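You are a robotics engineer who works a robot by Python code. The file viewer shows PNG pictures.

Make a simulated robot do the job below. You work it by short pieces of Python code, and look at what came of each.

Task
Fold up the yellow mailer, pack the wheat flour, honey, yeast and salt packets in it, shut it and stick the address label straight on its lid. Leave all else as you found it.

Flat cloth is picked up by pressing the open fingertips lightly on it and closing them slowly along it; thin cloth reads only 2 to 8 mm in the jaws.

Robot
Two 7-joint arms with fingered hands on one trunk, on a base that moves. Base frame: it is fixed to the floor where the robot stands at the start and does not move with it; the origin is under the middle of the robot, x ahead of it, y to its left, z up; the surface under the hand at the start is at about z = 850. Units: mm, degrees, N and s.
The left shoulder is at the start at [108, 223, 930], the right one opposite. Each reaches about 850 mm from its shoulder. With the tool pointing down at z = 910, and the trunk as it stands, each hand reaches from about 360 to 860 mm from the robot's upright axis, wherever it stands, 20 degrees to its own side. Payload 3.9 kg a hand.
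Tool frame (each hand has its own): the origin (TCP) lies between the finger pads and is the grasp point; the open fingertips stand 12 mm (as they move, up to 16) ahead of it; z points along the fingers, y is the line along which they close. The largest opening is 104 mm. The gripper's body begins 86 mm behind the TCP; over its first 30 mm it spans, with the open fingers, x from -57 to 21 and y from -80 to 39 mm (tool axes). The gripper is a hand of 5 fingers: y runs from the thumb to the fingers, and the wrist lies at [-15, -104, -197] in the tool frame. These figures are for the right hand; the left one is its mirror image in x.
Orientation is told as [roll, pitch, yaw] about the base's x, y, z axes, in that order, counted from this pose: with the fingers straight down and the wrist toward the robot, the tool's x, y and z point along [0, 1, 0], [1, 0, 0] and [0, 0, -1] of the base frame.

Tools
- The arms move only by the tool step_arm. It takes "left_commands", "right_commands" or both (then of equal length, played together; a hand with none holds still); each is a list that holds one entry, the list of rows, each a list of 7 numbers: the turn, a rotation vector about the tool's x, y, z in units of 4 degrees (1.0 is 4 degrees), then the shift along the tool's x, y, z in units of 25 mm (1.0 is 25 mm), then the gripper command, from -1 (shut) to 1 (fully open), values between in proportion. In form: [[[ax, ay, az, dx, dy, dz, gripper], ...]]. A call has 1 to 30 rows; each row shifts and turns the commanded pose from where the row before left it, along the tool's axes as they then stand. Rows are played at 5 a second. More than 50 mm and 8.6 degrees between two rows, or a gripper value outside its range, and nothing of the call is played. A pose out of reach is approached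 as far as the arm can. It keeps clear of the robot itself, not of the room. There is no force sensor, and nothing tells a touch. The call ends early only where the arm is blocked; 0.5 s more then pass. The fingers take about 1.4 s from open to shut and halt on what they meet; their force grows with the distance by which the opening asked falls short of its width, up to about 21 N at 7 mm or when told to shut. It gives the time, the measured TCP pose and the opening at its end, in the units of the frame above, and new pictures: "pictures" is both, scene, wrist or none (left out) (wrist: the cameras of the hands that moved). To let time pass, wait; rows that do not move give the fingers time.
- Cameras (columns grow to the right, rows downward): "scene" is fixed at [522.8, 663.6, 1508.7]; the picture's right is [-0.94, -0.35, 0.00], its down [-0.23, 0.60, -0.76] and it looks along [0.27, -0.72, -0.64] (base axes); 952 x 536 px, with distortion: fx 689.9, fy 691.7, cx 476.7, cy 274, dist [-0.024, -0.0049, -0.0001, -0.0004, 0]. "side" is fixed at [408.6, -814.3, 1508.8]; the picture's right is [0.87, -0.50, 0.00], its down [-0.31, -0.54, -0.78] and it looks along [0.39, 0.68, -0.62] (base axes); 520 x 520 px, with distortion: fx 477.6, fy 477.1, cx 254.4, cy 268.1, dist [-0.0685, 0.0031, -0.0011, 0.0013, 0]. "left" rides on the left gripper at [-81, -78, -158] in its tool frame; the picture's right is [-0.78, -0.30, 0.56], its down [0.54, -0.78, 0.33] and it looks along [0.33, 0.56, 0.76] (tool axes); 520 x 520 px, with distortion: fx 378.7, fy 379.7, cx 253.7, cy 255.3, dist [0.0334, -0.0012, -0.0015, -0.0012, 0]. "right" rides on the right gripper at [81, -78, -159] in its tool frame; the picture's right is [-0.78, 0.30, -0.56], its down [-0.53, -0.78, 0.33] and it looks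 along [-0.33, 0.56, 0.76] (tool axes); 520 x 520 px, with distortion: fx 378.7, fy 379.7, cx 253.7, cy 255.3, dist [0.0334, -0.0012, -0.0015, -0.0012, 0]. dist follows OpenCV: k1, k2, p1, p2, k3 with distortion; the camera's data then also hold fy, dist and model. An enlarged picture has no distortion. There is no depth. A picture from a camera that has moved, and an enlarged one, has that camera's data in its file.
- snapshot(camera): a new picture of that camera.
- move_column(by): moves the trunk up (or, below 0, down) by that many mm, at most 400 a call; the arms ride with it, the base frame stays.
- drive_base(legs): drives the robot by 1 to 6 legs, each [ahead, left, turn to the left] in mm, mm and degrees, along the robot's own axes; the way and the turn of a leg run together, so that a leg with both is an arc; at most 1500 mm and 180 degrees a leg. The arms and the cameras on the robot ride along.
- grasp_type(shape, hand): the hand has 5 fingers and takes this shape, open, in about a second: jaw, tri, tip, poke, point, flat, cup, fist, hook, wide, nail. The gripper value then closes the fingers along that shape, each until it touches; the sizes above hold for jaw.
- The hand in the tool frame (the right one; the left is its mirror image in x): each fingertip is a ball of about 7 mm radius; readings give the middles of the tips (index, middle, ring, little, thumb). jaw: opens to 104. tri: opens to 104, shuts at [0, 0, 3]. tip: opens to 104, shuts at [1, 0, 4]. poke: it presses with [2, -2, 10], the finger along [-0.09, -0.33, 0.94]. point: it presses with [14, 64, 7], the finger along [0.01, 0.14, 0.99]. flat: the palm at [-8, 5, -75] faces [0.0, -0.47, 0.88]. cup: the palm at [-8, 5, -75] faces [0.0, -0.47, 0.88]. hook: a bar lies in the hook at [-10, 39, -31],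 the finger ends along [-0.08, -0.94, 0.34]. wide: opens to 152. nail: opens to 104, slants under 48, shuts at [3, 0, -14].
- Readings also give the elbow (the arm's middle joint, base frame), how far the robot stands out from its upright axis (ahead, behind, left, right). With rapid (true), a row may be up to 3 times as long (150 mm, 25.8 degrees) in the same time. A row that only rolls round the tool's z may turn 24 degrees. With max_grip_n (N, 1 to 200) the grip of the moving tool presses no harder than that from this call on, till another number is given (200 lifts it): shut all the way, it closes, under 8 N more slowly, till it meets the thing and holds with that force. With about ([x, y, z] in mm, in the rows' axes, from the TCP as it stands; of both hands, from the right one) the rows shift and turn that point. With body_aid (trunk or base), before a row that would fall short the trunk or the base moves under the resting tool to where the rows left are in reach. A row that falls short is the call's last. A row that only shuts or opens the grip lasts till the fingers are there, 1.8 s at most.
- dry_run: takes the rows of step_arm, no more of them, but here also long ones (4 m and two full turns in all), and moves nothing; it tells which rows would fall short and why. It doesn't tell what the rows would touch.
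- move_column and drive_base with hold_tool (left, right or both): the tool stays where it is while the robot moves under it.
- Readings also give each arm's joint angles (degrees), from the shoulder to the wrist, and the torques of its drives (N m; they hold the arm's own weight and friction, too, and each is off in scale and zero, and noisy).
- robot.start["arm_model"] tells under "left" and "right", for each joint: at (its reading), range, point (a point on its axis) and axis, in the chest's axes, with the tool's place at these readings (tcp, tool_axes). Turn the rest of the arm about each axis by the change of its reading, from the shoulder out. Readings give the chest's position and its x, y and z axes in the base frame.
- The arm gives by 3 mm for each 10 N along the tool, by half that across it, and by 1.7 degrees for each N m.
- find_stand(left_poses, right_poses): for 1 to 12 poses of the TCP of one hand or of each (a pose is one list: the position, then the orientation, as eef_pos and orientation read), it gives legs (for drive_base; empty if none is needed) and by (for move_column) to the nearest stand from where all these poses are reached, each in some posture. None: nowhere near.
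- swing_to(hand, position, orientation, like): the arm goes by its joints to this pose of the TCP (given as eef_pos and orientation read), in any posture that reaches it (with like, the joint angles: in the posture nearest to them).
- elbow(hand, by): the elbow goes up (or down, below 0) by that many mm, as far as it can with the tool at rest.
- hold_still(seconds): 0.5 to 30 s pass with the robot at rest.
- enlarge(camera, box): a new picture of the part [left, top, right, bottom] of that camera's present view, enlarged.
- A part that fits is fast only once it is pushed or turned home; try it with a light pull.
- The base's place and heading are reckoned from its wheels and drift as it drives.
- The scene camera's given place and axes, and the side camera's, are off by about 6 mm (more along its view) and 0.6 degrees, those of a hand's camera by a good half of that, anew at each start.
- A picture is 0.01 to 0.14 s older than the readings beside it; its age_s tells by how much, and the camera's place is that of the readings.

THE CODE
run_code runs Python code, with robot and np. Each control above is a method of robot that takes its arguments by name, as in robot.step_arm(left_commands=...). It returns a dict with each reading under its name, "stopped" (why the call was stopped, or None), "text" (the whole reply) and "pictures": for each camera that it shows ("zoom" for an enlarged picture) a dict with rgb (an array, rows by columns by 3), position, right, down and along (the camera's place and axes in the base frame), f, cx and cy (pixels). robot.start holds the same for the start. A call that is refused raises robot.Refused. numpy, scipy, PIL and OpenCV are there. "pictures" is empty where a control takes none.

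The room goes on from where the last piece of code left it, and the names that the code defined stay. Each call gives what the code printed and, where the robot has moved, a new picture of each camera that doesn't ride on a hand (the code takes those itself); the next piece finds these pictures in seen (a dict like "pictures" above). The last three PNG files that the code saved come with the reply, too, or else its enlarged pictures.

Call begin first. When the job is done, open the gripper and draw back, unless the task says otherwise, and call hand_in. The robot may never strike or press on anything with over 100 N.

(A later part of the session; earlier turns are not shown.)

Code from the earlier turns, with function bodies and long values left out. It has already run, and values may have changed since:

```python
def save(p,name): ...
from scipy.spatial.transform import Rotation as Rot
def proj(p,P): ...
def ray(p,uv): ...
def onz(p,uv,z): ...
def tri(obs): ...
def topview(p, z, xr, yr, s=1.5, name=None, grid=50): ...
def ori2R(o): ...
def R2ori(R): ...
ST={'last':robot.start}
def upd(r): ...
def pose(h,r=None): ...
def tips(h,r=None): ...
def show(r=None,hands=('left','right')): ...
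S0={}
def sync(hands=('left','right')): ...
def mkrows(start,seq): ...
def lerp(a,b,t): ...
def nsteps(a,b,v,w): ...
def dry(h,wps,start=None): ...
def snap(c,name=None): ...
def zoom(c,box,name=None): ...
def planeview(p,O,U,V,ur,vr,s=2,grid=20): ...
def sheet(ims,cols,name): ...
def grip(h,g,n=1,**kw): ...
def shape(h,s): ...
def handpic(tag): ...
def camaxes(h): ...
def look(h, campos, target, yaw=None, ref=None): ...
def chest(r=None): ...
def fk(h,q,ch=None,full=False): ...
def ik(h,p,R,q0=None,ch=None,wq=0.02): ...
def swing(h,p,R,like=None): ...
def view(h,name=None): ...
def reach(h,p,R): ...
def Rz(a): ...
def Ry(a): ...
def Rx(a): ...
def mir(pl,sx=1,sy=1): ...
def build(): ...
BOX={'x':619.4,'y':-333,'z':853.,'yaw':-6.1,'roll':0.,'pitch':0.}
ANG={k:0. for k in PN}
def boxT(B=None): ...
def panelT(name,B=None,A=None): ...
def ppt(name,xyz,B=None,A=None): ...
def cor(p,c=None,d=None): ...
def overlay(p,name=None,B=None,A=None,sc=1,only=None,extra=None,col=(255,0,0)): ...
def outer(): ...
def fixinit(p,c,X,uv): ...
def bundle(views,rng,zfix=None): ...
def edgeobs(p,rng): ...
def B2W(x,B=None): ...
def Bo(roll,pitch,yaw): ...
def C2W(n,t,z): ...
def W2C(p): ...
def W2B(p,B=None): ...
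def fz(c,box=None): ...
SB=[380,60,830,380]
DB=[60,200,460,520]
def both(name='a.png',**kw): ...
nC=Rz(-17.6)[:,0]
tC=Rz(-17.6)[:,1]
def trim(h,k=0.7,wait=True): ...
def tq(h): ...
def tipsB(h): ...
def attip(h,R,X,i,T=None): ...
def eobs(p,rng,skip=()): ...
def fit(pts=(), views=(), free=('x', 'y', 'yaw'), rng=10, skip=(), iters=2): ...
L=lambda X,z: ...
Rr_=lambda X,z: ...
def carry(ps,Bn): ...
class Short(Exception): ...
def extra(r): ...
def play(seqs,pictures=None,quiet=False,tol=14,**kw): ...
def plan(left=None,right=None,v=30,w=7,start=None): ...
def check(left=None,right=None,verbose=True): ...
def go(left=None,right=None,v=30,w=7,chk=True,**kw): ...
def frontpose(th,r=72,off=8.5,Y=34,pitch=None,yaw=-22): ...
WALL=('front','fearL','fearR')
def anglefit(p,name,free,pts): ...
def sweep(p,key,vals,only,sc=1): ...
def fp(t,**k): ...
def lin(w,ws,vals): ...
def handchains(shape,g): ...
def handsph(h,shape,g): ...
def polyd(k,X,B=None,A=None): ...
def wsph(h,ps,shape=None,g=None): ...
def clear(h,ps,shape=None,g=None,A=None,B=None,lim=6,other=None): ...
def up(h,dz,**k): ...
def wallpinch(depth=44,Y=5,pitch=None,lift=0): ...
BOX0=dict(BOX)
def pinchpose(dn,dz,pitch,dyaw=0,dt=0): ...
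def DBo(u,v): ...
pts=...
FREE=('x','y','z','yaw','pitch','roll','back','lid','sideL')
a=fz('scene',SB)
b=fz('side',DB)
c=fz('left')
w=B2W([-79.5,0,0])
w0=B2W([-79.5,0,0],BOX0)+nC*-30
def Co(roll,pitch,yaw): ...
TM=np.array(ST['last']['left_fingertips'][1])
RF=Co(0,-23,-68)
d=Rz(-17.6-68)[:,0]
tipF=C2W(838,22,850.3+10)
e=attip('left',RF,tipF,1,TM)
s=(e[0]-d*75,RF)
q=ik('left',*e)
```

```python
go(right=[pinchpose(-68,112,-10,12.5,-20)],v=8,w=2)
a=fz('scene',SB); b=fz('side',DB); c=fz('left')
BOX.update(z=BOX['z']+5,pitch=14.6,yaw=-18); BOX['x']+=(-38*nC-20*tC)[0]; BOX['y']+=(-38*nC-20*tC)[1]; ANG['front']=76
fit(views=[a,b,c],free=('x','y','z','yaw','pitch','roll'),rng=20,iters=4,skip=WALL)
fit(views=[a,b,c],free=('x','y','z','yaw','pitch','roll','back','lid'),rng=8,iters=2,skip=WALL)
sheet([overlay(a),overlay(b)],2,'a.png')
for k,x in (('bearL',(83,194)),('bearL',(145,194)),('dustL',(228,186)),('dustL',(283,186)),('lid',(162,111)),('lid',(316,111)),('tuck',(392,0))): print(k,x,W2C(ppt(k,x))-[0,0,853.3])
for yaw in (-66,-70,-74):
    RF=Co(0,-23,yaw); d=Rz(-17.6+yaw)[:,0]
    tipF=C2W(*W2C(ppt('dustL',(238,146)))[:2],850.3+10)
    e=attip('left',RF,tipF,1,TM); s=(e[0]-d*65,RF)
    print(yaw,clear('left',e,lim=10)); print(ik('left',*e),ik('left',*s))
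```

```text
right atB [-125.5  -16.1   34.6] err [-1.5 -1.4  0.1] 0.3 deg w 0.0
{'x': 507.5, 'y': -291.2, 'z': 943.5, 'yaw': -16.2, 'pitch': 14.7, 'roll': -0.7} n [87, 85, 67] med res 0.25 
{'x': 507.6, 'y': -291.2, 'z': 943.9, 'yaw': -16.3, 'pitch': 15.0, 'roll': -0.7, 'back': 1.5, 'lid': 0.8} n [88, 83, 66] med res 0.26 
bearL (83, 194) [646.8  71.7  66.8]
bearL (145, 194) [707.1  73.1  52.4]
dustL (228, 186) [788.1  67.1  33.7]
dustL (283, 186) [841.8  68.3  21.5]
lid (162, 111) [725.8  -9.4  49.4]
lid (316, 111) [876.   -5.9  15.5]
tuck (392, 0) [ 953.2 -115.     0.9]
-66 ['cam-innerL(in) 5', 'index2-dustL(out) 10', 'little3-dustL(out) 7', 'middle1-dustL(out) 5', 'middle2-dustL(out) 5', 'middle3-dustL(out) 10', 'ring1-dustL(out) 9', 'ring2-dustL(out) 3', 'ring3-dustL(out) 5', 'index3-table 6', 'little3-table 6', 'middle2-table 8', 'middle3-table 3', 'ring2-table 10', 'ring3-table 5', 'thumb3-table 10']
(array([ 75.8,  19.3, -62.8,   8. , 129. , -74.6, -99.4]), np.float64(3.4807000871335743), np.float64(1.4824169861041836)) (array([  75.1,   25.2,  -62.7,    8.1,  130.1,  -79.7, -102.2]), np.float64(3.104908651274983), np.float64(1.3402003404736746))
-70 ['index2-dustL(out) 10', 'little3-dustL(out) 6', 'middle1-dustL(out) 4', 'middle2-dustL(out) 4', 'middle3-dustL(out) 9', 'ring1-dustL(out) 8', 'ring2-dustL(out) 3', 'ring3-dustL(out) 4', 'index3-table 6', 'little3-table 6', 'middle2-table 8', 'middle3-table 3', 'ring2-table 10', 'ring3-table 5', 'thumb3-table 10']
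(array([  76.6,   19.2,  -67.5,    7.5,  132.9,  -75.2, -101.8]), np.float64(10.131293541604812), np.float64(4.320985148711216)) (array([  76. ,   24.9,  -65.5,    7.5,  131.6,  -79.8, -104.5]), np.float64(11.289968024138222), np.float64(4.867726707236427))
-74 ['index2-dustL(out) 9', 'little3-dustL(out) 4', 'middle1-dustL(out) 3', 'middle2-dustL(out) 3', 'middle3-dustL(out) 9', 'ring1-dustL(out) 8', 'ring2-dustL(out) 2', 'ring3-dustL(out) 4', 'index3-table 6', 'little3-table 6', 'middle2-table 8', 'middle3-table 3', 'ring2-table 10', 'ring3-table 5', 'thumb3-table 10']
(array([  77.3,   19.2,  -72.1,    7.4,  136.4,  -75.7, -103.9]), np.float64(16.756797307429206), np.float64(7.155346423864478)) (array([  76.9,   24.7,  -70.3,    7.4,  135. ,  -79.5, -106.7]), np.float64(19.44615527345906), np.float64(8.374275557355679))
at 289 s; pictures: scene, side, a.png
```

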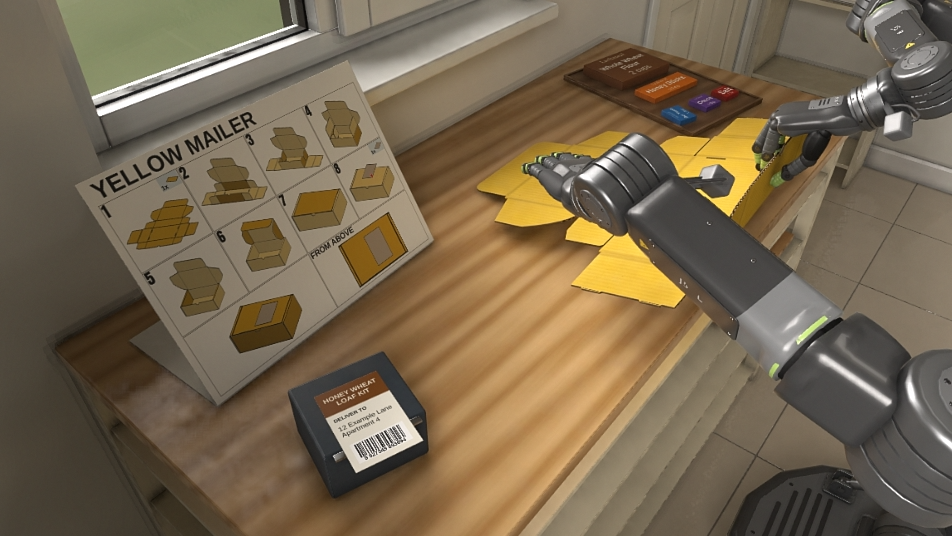

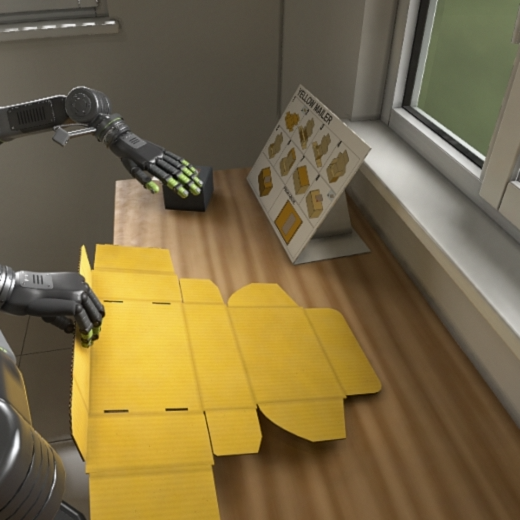

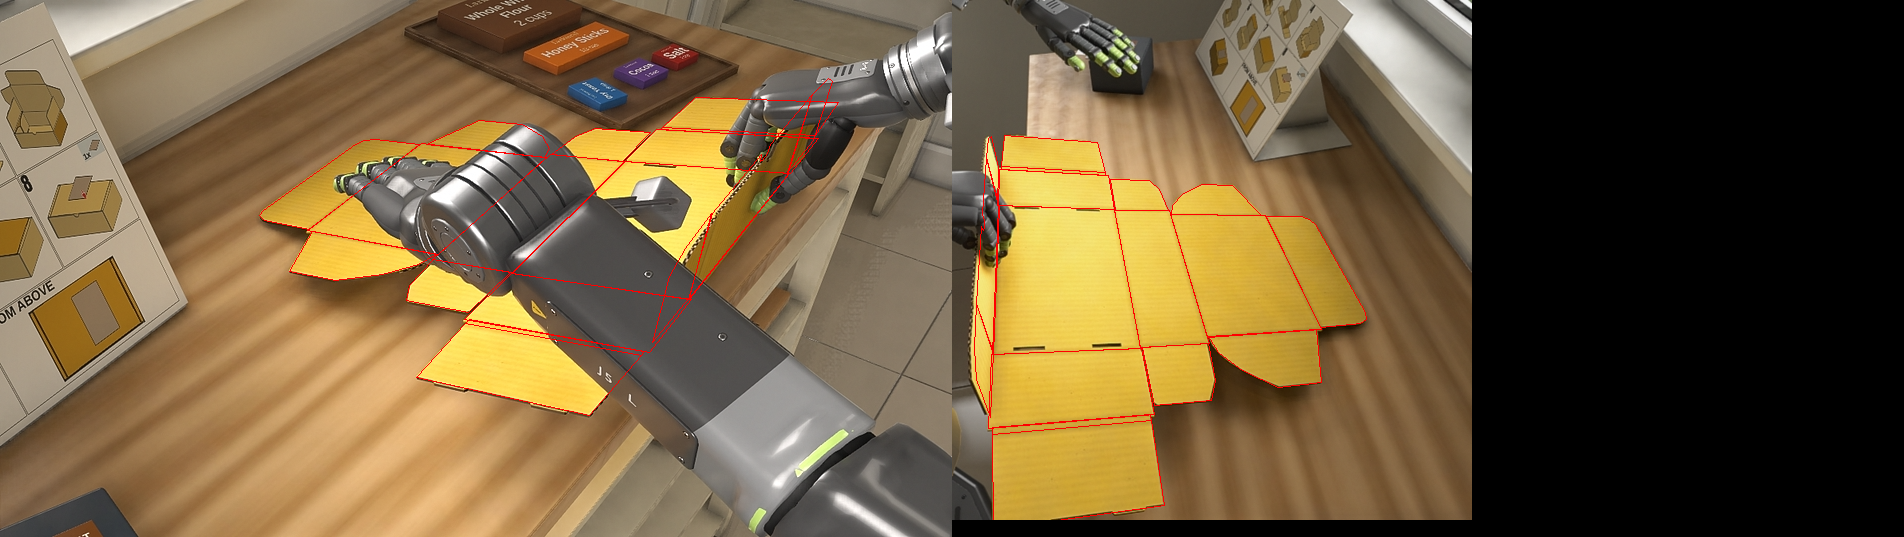

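```python
pb=pose('right')
r=upd(robot.drive_base(legs=[[8,65,-3.4]],hold_tool='right')); print(extra(r)); sync(); show(); print(pose('right')[0]-pb[0])
a=fz('scene',SB); b=fz('side',DB); c=fz('left')
fit(views=[a,b],free=('x','y','z','yaw','pitch','roll'),rng=12,iters=2,skip=WALL)
for yaw in (-66,-70):
    RF=Co(0,-23,yaw); d=Rz(-17.6+yaw)[:,0]
    tipF=C2W(*W2C(ppt('dustL',(234,147)))[:2],850.3+10)
    e=attip('left',RF,tipF,1,TM); s=(e[0]-d*65,RF)
    print(yaw,clear('left',e,lim=8)); print(ik('left',*e),ik('left',*s)); print(check(left=[(s[0]-d*25+[0,0,120],RF),(s[0]-d*25+[0,0,8],RF),s,e]))
overlay(c,'a.png',sc=1.5);
```

```text
[]
t 290.9 stopped: None base [69.1, -131.2, -17.8] chest [67.3, -128.4, 1124.4]
  left [683.2, 22.7, 1025.6] [0.1, -15.1, -63.6] w 0.0 flat q [98.2, 71.6, -82.2, 90.8, 116.7, -55.0, -32.6] elb [378.6, 327.3, 1135.5]
  right [434.4, -264.5, 1002.1] [-0.1, -11.6, -7.4] w 0.0 jaw q [101.9, 25.8, -84.0, 135.5, 52.6, -98.9, 95.5] elb [288.4, -562.0, 1161.7]
[ 0.5  0.3 -0.1]
{'x': 507.4, 'y': -290.4, 'z': 943.9, 'yaw': -15.9, 'pitch': 15.0, 'roll': -0.7} n [60, 82] med res 0.16 
-66 ['cam-innerL(out) 7', 'middle1-dustL(out) 7', 'middle2-dustL(out) 6', 'ring2-dustL(out) 4', 'ring3-dustL(out) 6', 'index3-table 6', 'little3-table 6', 'middle3-table 3', 'ring3-table 5']
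(array([ 66.9,  33.8, -62.9,  44.4, 126.6, -58.9, -82. ]), np.float64(0.019557768727196206), np.float64(0.009698455138023572)) (array([ 64.4,  41.2, -61.1,  47.6, 129.1, -62.7, -85. ]), np.float64(0.01633490440715856), np.float64(0.009006989811137492))
True
-70 ['little3-dustL(out) 7', 'middle1-dustL(out) 6', 'middle2-dustL(out) 5', 'ring2-dustL(out) 4', 'ring3-dustL(out) 5', 'index3-table 6', 'little3-table 6', 'middle3-table 3', 'ring3-table 5']
(array([ 69.7,  28.6, -61.8,  32.6, 126.9, -67.1, -88.8]), np.float64(0.0346258510533109), np.float64(0.01587777914979103)) (array([ 68.1,  35.1, -60.4,  33.8, 128.5, -71.8, -91.8]), np.float64(0.03137773595100285), np.float64(0.015036941292126786))
True
at 291 s; pictures: scene, side, a.png
```

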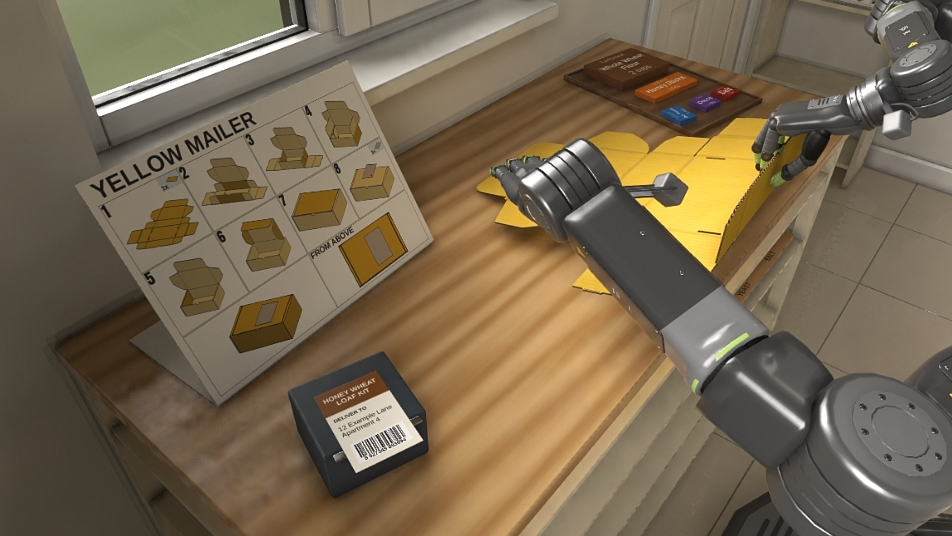

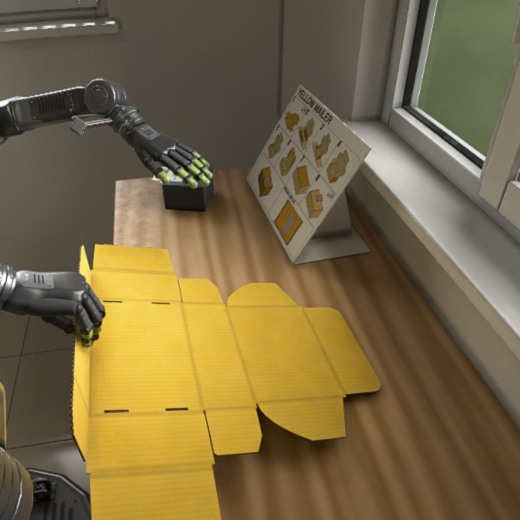

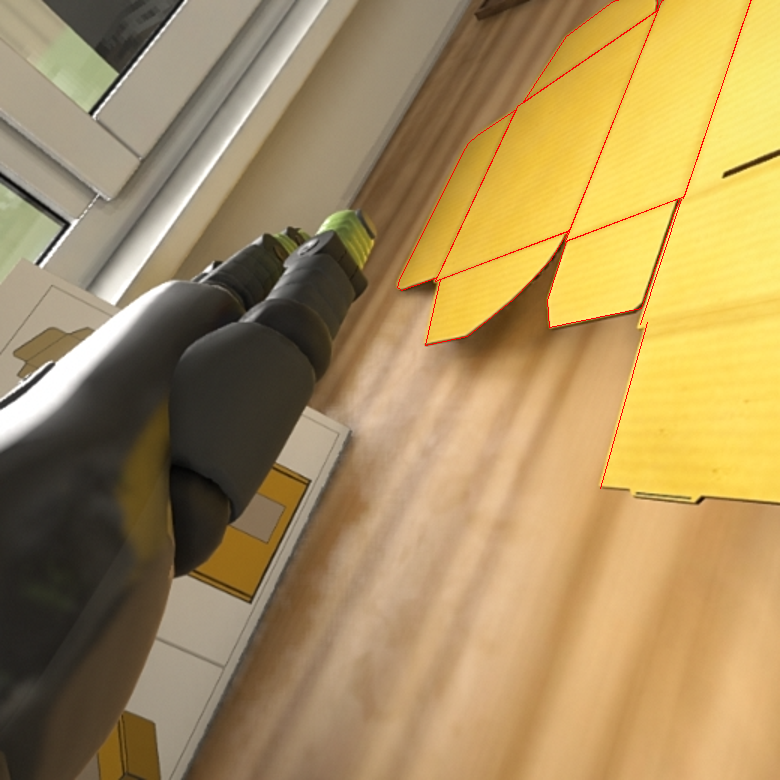

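```python
sd=cor(S0['side']); sc_=cor(S0['scene'])
print([W2C(onz(sd,uv,850.3)) for uv in ((163,208),(205,211),(214,197))],[W2C(onz(sc_,uv,850.3)) for uv in ((335,497),(428,452),(297,427))])
X,rr,N=wsph('left',(s[0]-d*8,RF)); print(W2C(X[N=='wrist']))
go(left=[(s[0]-d*8+[0,0,120],RF),(s[0]-d*8+[0,0,15],RF)],v=20); trim('left')
go(left=s,v=8); print(W2C(tips('left'))-[0,0,850.3]); save(fz('left'),'a.png')
```

```text
[array([634.1, 463.1, 850.3]), array([741.4, 423.3, 850.3]), array([775.6, 490.9, 850.3])] [array([679.3, 561.3, 850.3]), array([640. , 453.4, 850.3]), array([785.4, 525.8, 850.3])]
[[682.4 346.9 942.3]
 [682.4 346.9 942.3]]
left atB [192.3 298.1 -76.5] err [ 0.2 -1.   0.2] 0.3 deg w 0.0
left atB [197.3 291.4 -90.7] err [-1.1 -0.4 -0.1] 0.2 deg w 0.0
[[745.5  92.8  11. ]
 [770.5  91.1  10.6]
 [786.8 106.8  12.5]
 [800.  139.2  14. ]
 [703.  125.6  16.8]]
at 296 s; pictures: scene, side, a.png
```

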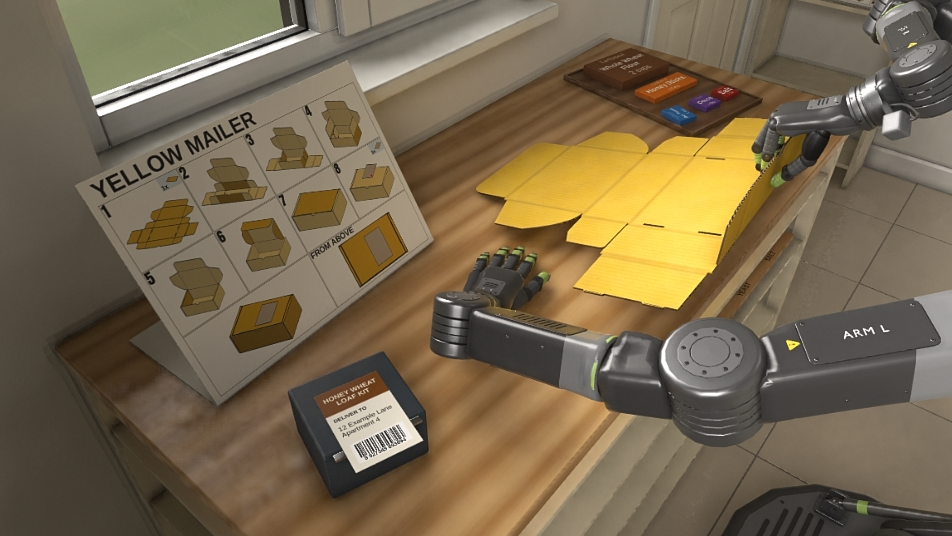

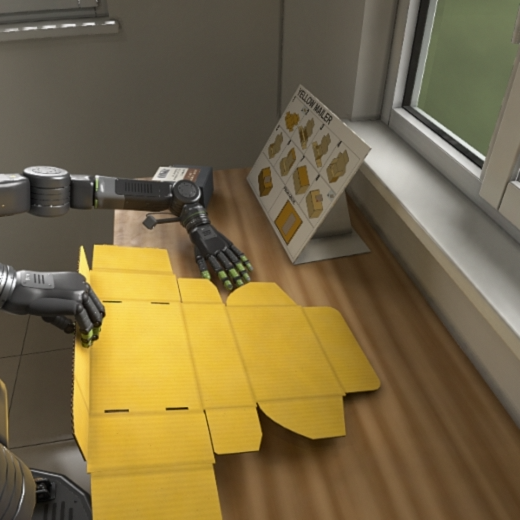

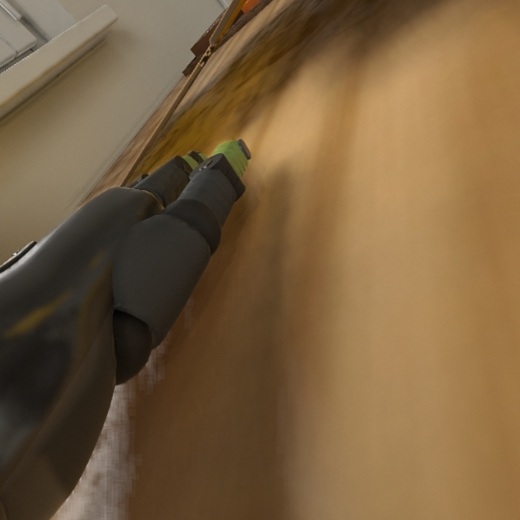

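```python
go(left=(e[0]+d*4,RF),v=8)
go(right=[pinchpose(-66,40,-6,11,-20),pinchpose(-64,4,-2,11,-20)],v=8,w=2)
a=fz('scene',SB); b=fz('side',DB)
BOX.update(z=862,pitch=-3,roll=3,yaw=-17.5); BOX['x']+=5*nC[0]; BOX['y']+=5*nC[1]; ANG.update(front=90,back=3,lid=1)
fit(views=[a,b],free=('x','y','z','yaw','pitch','roll','back','lid','dustL'),rng=20,iters=4,skip=WALL)
sheet([overlay(a),overlay(b)],2,'a.png')
```

```text
left atB [219.3 227.1 -85.2] err [-0.   0.9  0.6] 0.2 deg w 0.0
right atB [-50.5   9.  -66. ] err [ 1.1  1.8 -0.3] 0.4 deg w 0.0
{'x': 521.2, 'y': -290.2, 'z': 860.7, 'yaw': -15.0, 'pitch': -4.7, 'roll': 1.5, 'back': -0.3, 'lid': 1.1, 'dustL': 2.9} n [77, 82] med res 0.18
at 302 s; pictures: scene, side, a.png
```

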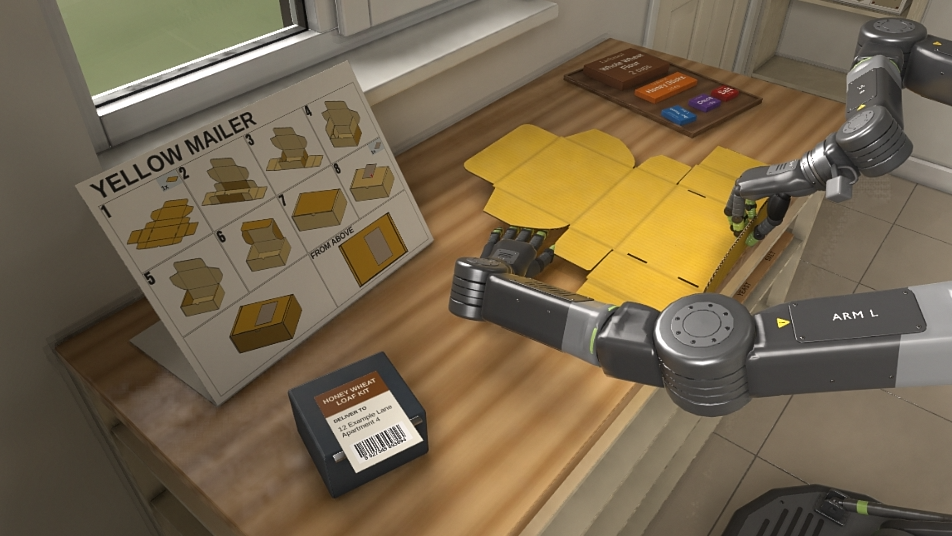

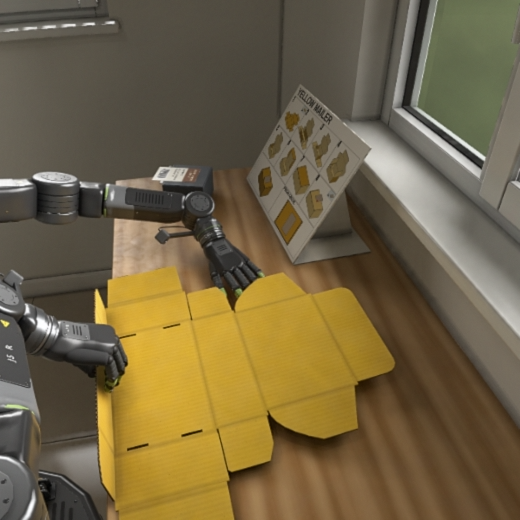

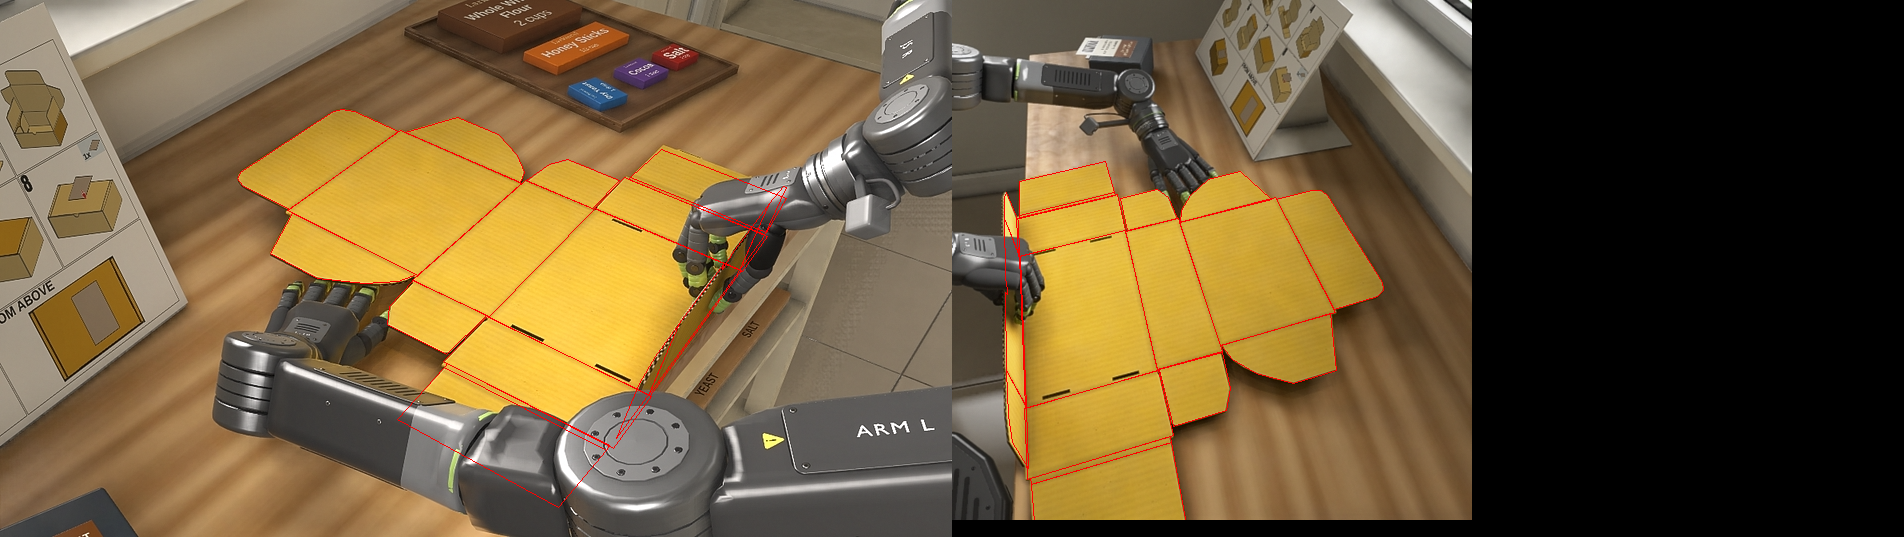

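```python
grip('right',0); up('right',85,v=15)
BOX.update(z=853.3,pitch=0,roll=0); ANG.update(back=8,lid=2,front=93)
Rh=Bo(0,0,84); ph=B2W([-10,-70,10.3])
print(clear('right',(ph,Rh),'jaw',1,A={**ANG,'back':90},lim=15))
go(right=[(ph+[0,0,125],Rh,1),(ph+[0,0,25],Rh,1)]); trim('right'); t0=tq('right')
go(right=(ph-[0,0,9],Rh),v=4); print(tq('right')-t0)
a=fz('scene',SB); b=fz('side',DB)
fit(views=[a,b],free=('x','y','yaw','back','lid','dustL'),rng=15,iters=4,skip=WALL)
sheet([overlay(a),overlay(b)],2,'a.png'); print(tipsB('left')); print(clear('left',pose('left')))
```

```text
right atB [-69.1   7.3 124. ] err [ 1.   0.5 -0.1] 0.4 deg w 52.3
['index3-base(in) 0', 'middle3-base(in) -1', 'ring3-base(in) 3', 'thumb3-base(in) 4', 'thumb3-sideR(in) 1', 'index3-table 3', 'middle3-table 2', 'ring3-table 6', 'thumb3-table 4']
right atB [ -7.5 -67.6  35.3] err [2.5 2.4 0. ] 0.0 deg w 102.8
right atB [ -9.5 -69.    8.4] err [0.5 1.  7.1] 1.6 deg w 97.1
[-7.3  0.4 -5.7 -0.6 -0.8 -1.3 -0.1]
{'x': 520.5, 'y': -292.2, 'yaw': -15.5, 'back': 7.9, 'lid': -0.4, 'dustL': 7.5} n [73, 78] med res 0.19 
[[190.2 142.9   4.3]
 [216.1 139.9   2.6]
 [234.  155.3   4.1]
 [247.5 186.   10.1]
 [149.9 177.   12.5]]
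['thumb2-bearL(in) -1', 'thumb3-bearL(in) -4', 'index2-dustL(out) -4', 'index3-dustL(out) -4', 'middle1-dustL(out) 4', 'middle2-dustL(out) -2', 'middle3-dustL(out) 1', 'ring1-dustL(out) 5', 'ring2-dustL(out) 1', 'ring3-dustL(out) 4', 'index3-table 6', 'little3-table 6', 'middle3-table 3', 'ring3-table 5']
at 313 s; pictures: scene, side, a.png
```

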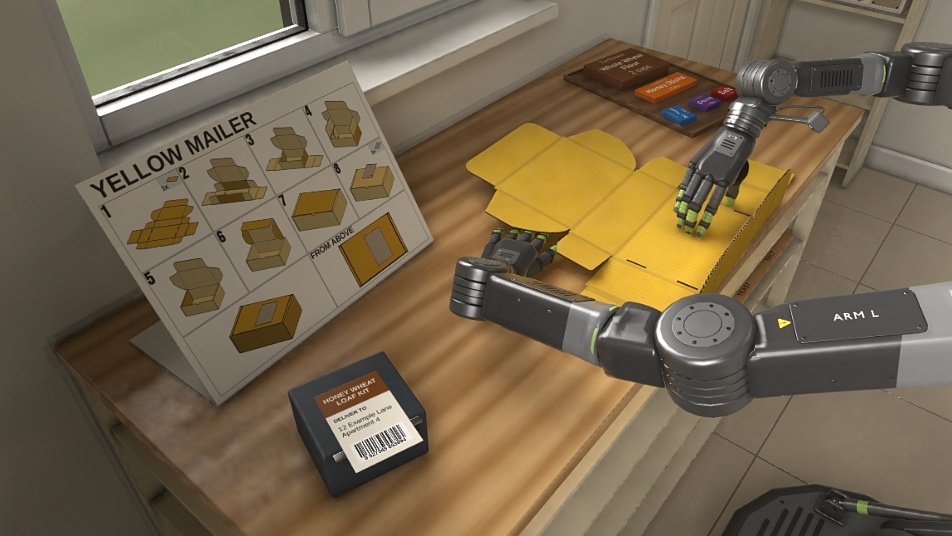

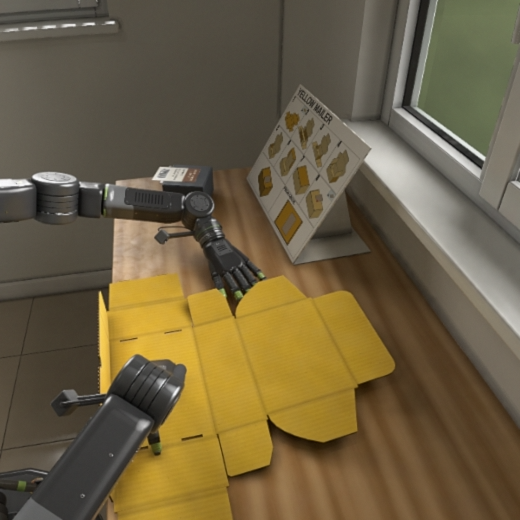

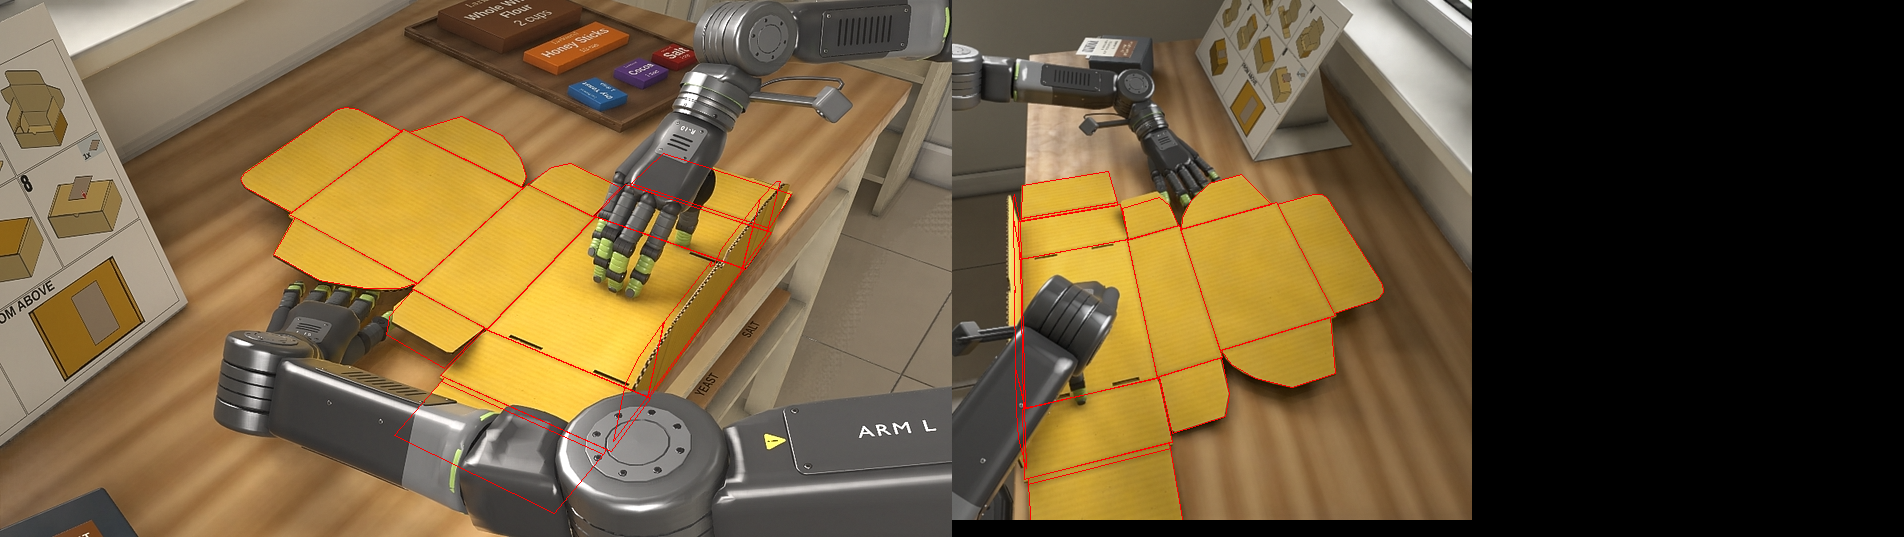

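```python
AX=np.array([0,0.77,0.638])  # flat hand's long axis in the tool frame
def lidpush(th,r,Y,roll,pitch,yaw,off=9):
    t=np.radians(th); X=79.5+r*np.cos(t)+off*np.sin(t); Z=-1.5+r*np.sin(t)-off*np.cos(t)
    R=Bo(0,pitch,yaw); R=Rot.from_rotvec(R@AX*np.radians(roll)).as_matrix()@R
    return attip('left',R,B2W([X,Y,Z]),1,TM)
path=[];q=None
for th,r_,Y,roll,pitch,yaw in ((12,140,138,6,-27,-72),(22,146,134,18,-31,-72),(35,156,130,33,-35,-72),(50,166,128,48,-37,-73),(65,172,128,58,-37,-75),(80,174,128,62,-36,-78),(92,174,128,62,-36,-80)):
    ps=lidpush(th,r_,Y,roll,pitch,yaw); path.append(ps); q,e1,e2=ik('left',*ps,q0=q)
    A={**ANG,'back':th*0.93,'lid':th*0.13,'dustL':12}
    print(th,q,round(e1,1),clear('left',ps,A=A,lim=2),'camz',W2B(wsph('left',ps)[0][-1]),[c for c in clear('right',pose('right'),A=A,lim=15) if 'back' in c or 'lid' in c or 'bear' in c or 'dust' in c])
print(check(left=path))
```

```text
12 [ 69.9  28.2 -61.6  31.6 131.3 -66.  -96.9] 0.0 ['thumb2-bearL(in) 0', 'thumb3-bearL(in) -5', 'index2-dustL(out) -1', 'index3-dustL(out) -1', 'middle2-dustL(out) 2'] camz [ 54.9 336.2  55.8] []
22 [  67.1   28.1  -50.8   35.   125.5  -64.7 -106.3] 0.0 ['thumb3-bearL(in) -2', 'index2-dustL(out) -1', 'index3-dustL(out) -1', 'middle1-dustL(out) 1', 'middle2-dustL(out) 1'] camz [ 58.5 338.5  46.1] []
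35 [  63.4   29.3  -41.1   43.1  121.1  -61.6 -116.1] 0.0 ['index1-dustL(out) 1', 'index2-dustL(out) -2', 'index3-dustL(out) -1', 'middle1-dustL(out) -0', 'middle2-dustL(out) 0'] camz [ 63.9 339.5  43.2] []
50 [  59.4   31.7  -33.4   54.7  116.8  -59.2 -123.1] 0.0 ['index1-dustL(out) -3', 'index2-dustL(out) -3', 'index3-dustL(out) -1', 'middle1-dustL(out) -1', 'middle2-dustL(out) -0', 'middle3-dustL(out) 2'] camz [ 65.1 344.5  56.1] []
65 [  55.6   34.6  -27.9   66.3  113.4  -59.1 -125. ] 0.0 ['index1-dustL(out) -5', 'index2-dustL(out) -4', 'index3-dustL(out) -3', 'middle1-dustL(out) -1', 'middle2-dustL(out) 0', 'middle3-dustL(out) 2'] camz [ 53.3 352.9  77.7] []
80 [  51.8   37.7  -24.    76.4  111.8  -61.  -122.8] 0.0 ['index1-dustL(out) -6', 'index2-dustL(out) -6', 'index3-dustL(out) -6'] camz [ 29.  360.8  96.7] []
92 [  46.9   39.8  -20.2   84.2  111.4  -62.1 -119.7] 0.0 ['index1-dustL(out) -7', 'index2-dustL(out) -8', 'index3-dustL(out) -8'] camz [  1.  363.8 101.1] []
True
at 313 s; pictures: scene, side
```

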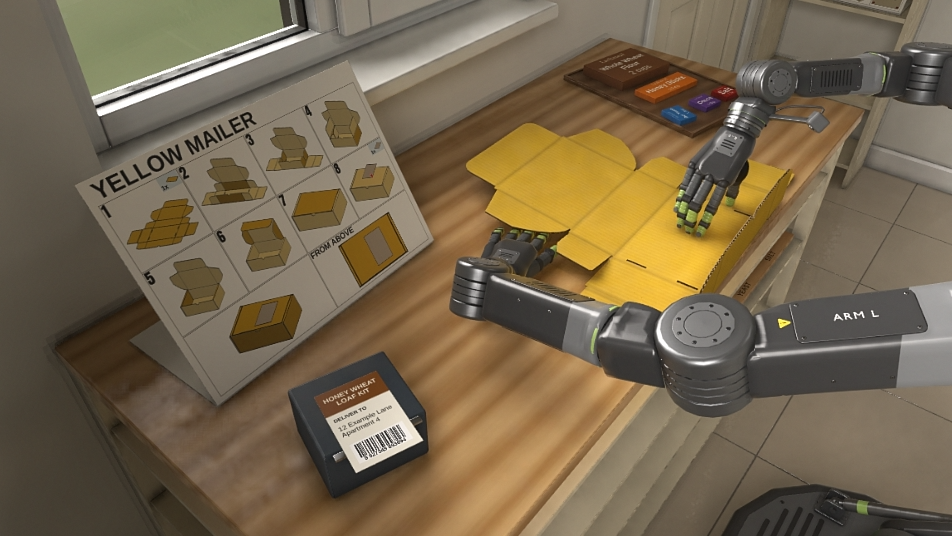

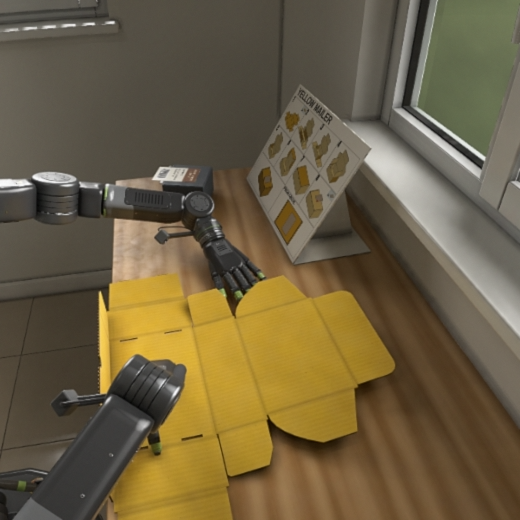

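```python
go(left=path[:4],v=8,w=3); show(hands=('left',))
ANG.update(back=46,lid=6,dustL=12)
a,b=both()
```

```text
left atB [223.8 213.1  61. ] err [0.8 0.4 1.2] 0.2 deg w 0.0
t 317.8 stopped: None base [69.1, -131.3, -17.9] chest [68.1, -129.9, 1118.6]
  left [793.1, -146.5, 914.3] [53.6, -23.1, -119.4] w 0.0 flat q [66.9, 38.8, -55.3, 56.3, 137.8, -51.3, -129.0] elb [459.4, 183.9, 1000.2]
at 318 s; pictures: scene, side, a.png
```

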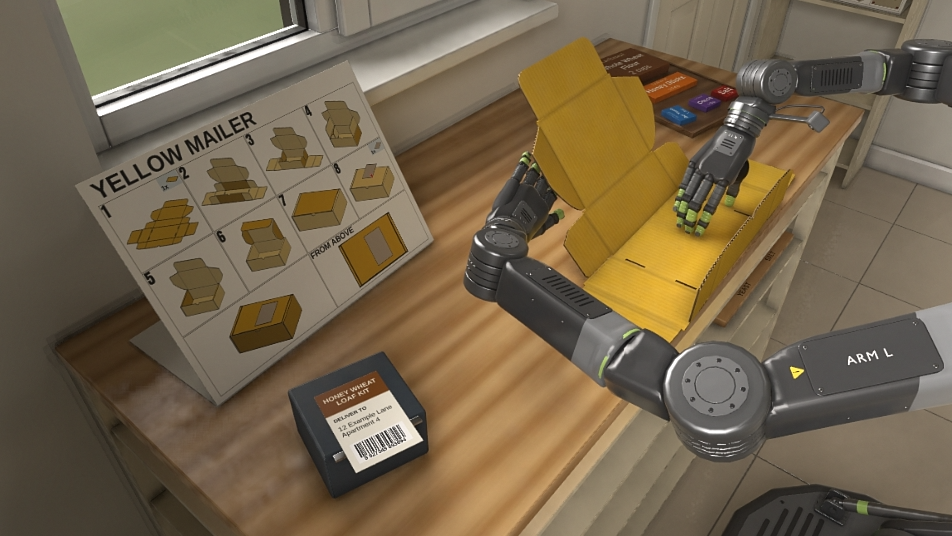

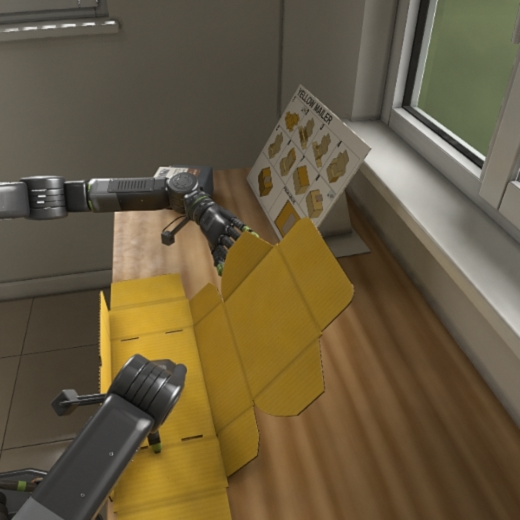

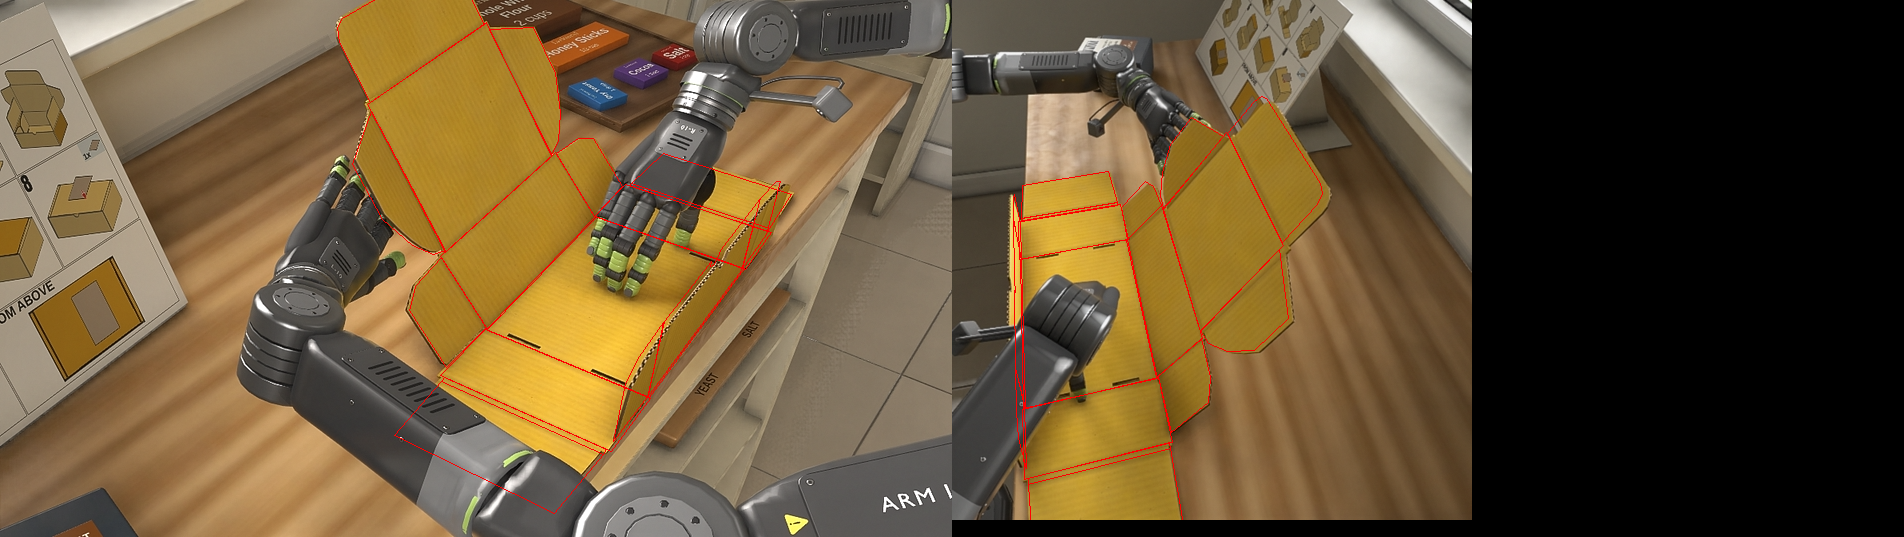

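```python
path2=[];q=None
for th,r_,Y,roll,pitch,yaw in ((65,172,120,58,-37,-77),(80,174,105,68,-37,-82),(92,174,95,75,-37,-86),(100,174,90,78,-37,-88)):
    ps=lidpush(th,r_,Y,roll,pitch,yaw); path2.append(ps); q,e1,e2=ik('left',*ps,q0=q)
    A={**ANG,'back':th-3,'lid':8,'dustL':8}
    print(th,q,round(e1,1),clear('left',ps,A=A,lim=2),'camz',W2B(wsph('left',ps)[0][-1]),[c for c in clear('right',pose('right'),A=A,lim=15) if 'back' in c or 'lid' in c or 'bear' in c or 'dust' in c or 'tuck' in c])
go(left=path2[:3],v=8,w=3)
ANG.update(back=90,lid=8,dustL=10,front=88)
SB=[380,0,860,360]; DB=[40,160,440,520]
a,b=both()
```

```text
65 [  62.7   38.9  -43.8   63.7  128.2  -54.6 -131. ] 0.0 ['index1-dustL(out) -6', 'index2-dustL(out) -5', 'index3-dustL(out) -3', 'middle1-dustL(out) -2', 'middle2-dustL(out) 0', 'thumb3-dustL(out) 2'] camz [ 61.2 348.5  77.7] []
80 [  57.7   38.2  -34.5   72.1  122.1  -57.9 -134.8] 0.0 ['index3-lid(out) -2', 'index1-dustL(out) -4', 'index2-dustL(out) -4', 'index3-dustL(out) -4', 'middle1-dustL(out) 1', 'thumb3-dustL(out) -3'] camz [ 54.9 343.7  88.8] []
92 [  52.6   36.4  -26.7   78.4  117.9  -61.6 -138. ] 0.0 ['index3-lid(out) -6', 'index1-dustL(out) -2', 'index2-dustL(out) -5', 'index3-dustL(out) -6', 'thumb2-dustL(out) 2', 'thumb3-dustL(out) -5'] camz [ 46.8 338.4  90.3] []
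100 [  48.4   34.5  -21.    83.   114.4  -64.4 -138.2] 0.0 ['index3-lid(out) -7', 'index1-dustL(out) -2', 'index2-dustL(out) -6', 'index3-dustL(out) -7', 'thumb2-dustL(out) -0', 'thumb3-dustL(out) -7'] camz [ 35.9 334.8  88.1] ['palm-lid(in) 13', 'flange-dustR(in) 9', 'wrist-dustR(in) -11']
left atB [154.3 171.6 144.5] err [0.6 0.7 0.7] 0.2 deg w 0.0
at 325 s; pictures: scene, side, a.png
```

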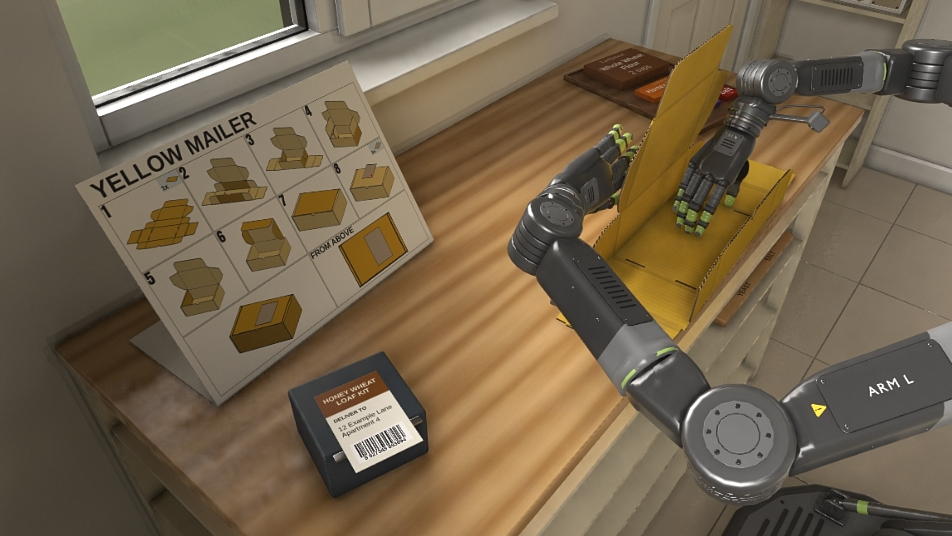

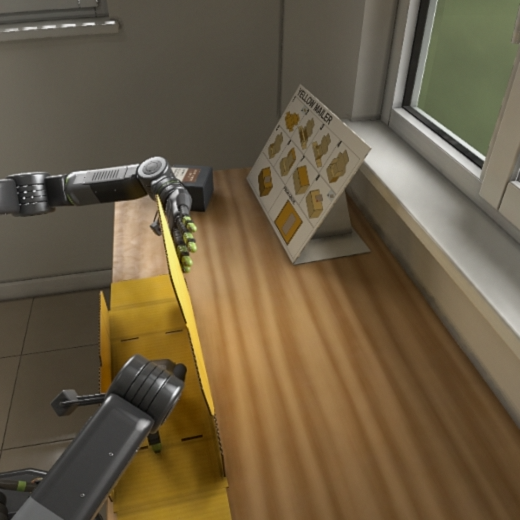

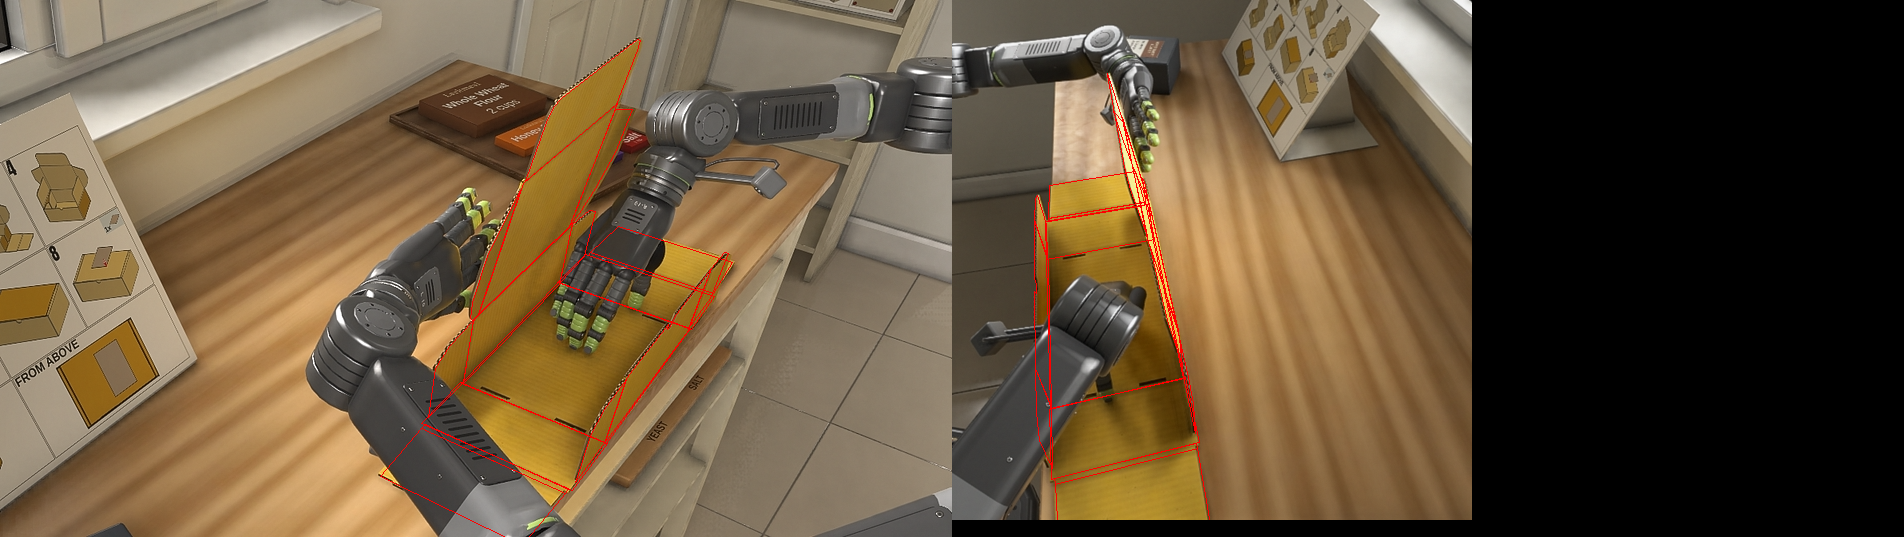

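```python
go(left=[path2[1],path2[0],lidpush(47,170,128,48,-37,-73)],v=10,w=4)
ANG.update(back=57,lid=0,dustL=0)
ph=B2W([0,-250,10.3]); 
for yaw in (15,25,35):
    Rh=Bo(0,0,yaw); print(yaw,W2B(ph+np.array([[6,59,3],[-11,59,4],[0,-59,2]])@Rh.T).ravel(),[[c for c in clear('right',(ph,Rh),'jaw',1,A={**ANG,'back':t,'lid':10},lim=25) if any(k in c for k in('back','lid','bear','dust','tuck','fear'))] for t in (100,115,130,140)])
a,b=both()
```

```text
left atB [231.7 212.1  57.5] err [-0.3 -0.6  0.8] 0.2 deg w 0.0
15 [  55.4 -228.9    7.3   59.8 -245.4    6.3  -57.  -265.3    8.3] [[], [], [], []]
25 [  50.9 -219.6    7.3   58.1 -235.     6.3  -53.5 -274.9    8.3] [[], [], ['index1-bearR(in) 24', 'index2-bearR(in) 23', 'index3-bearR(in) 22'], ['index2-bearR(in) 21', 'index3-bearR(in) 20']]
35 [  44.9 -211.2    7.3   54.6 -225.2    6.3  -48.3 -283.8    8.3] [['middle1-bearR(in) 24', 'middle2-bearR(in) 24', 'middle3-bearR(in) 25'], ['index3-bearR(in) 24', 'middle1-bearR(out) 22', 'middle2-bearR(in) 21', 'middle3-bearR(in) 22'], ['index1-bearR(in) 18', 'index2-bearR(in) 18', 'index3-bearR(in) 18', 'middle2-bearR(in) 21', 'middle3-bearR(in) 21'], ['index1-bearR(out) 19', 'index2-bearR(in) 15', 'index3-bearR(in) 14', 'middle2-bearR(out) 21', 'middle3-bearR(out) 21']]
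at 331 s; pictures: scene, side, a.png
```

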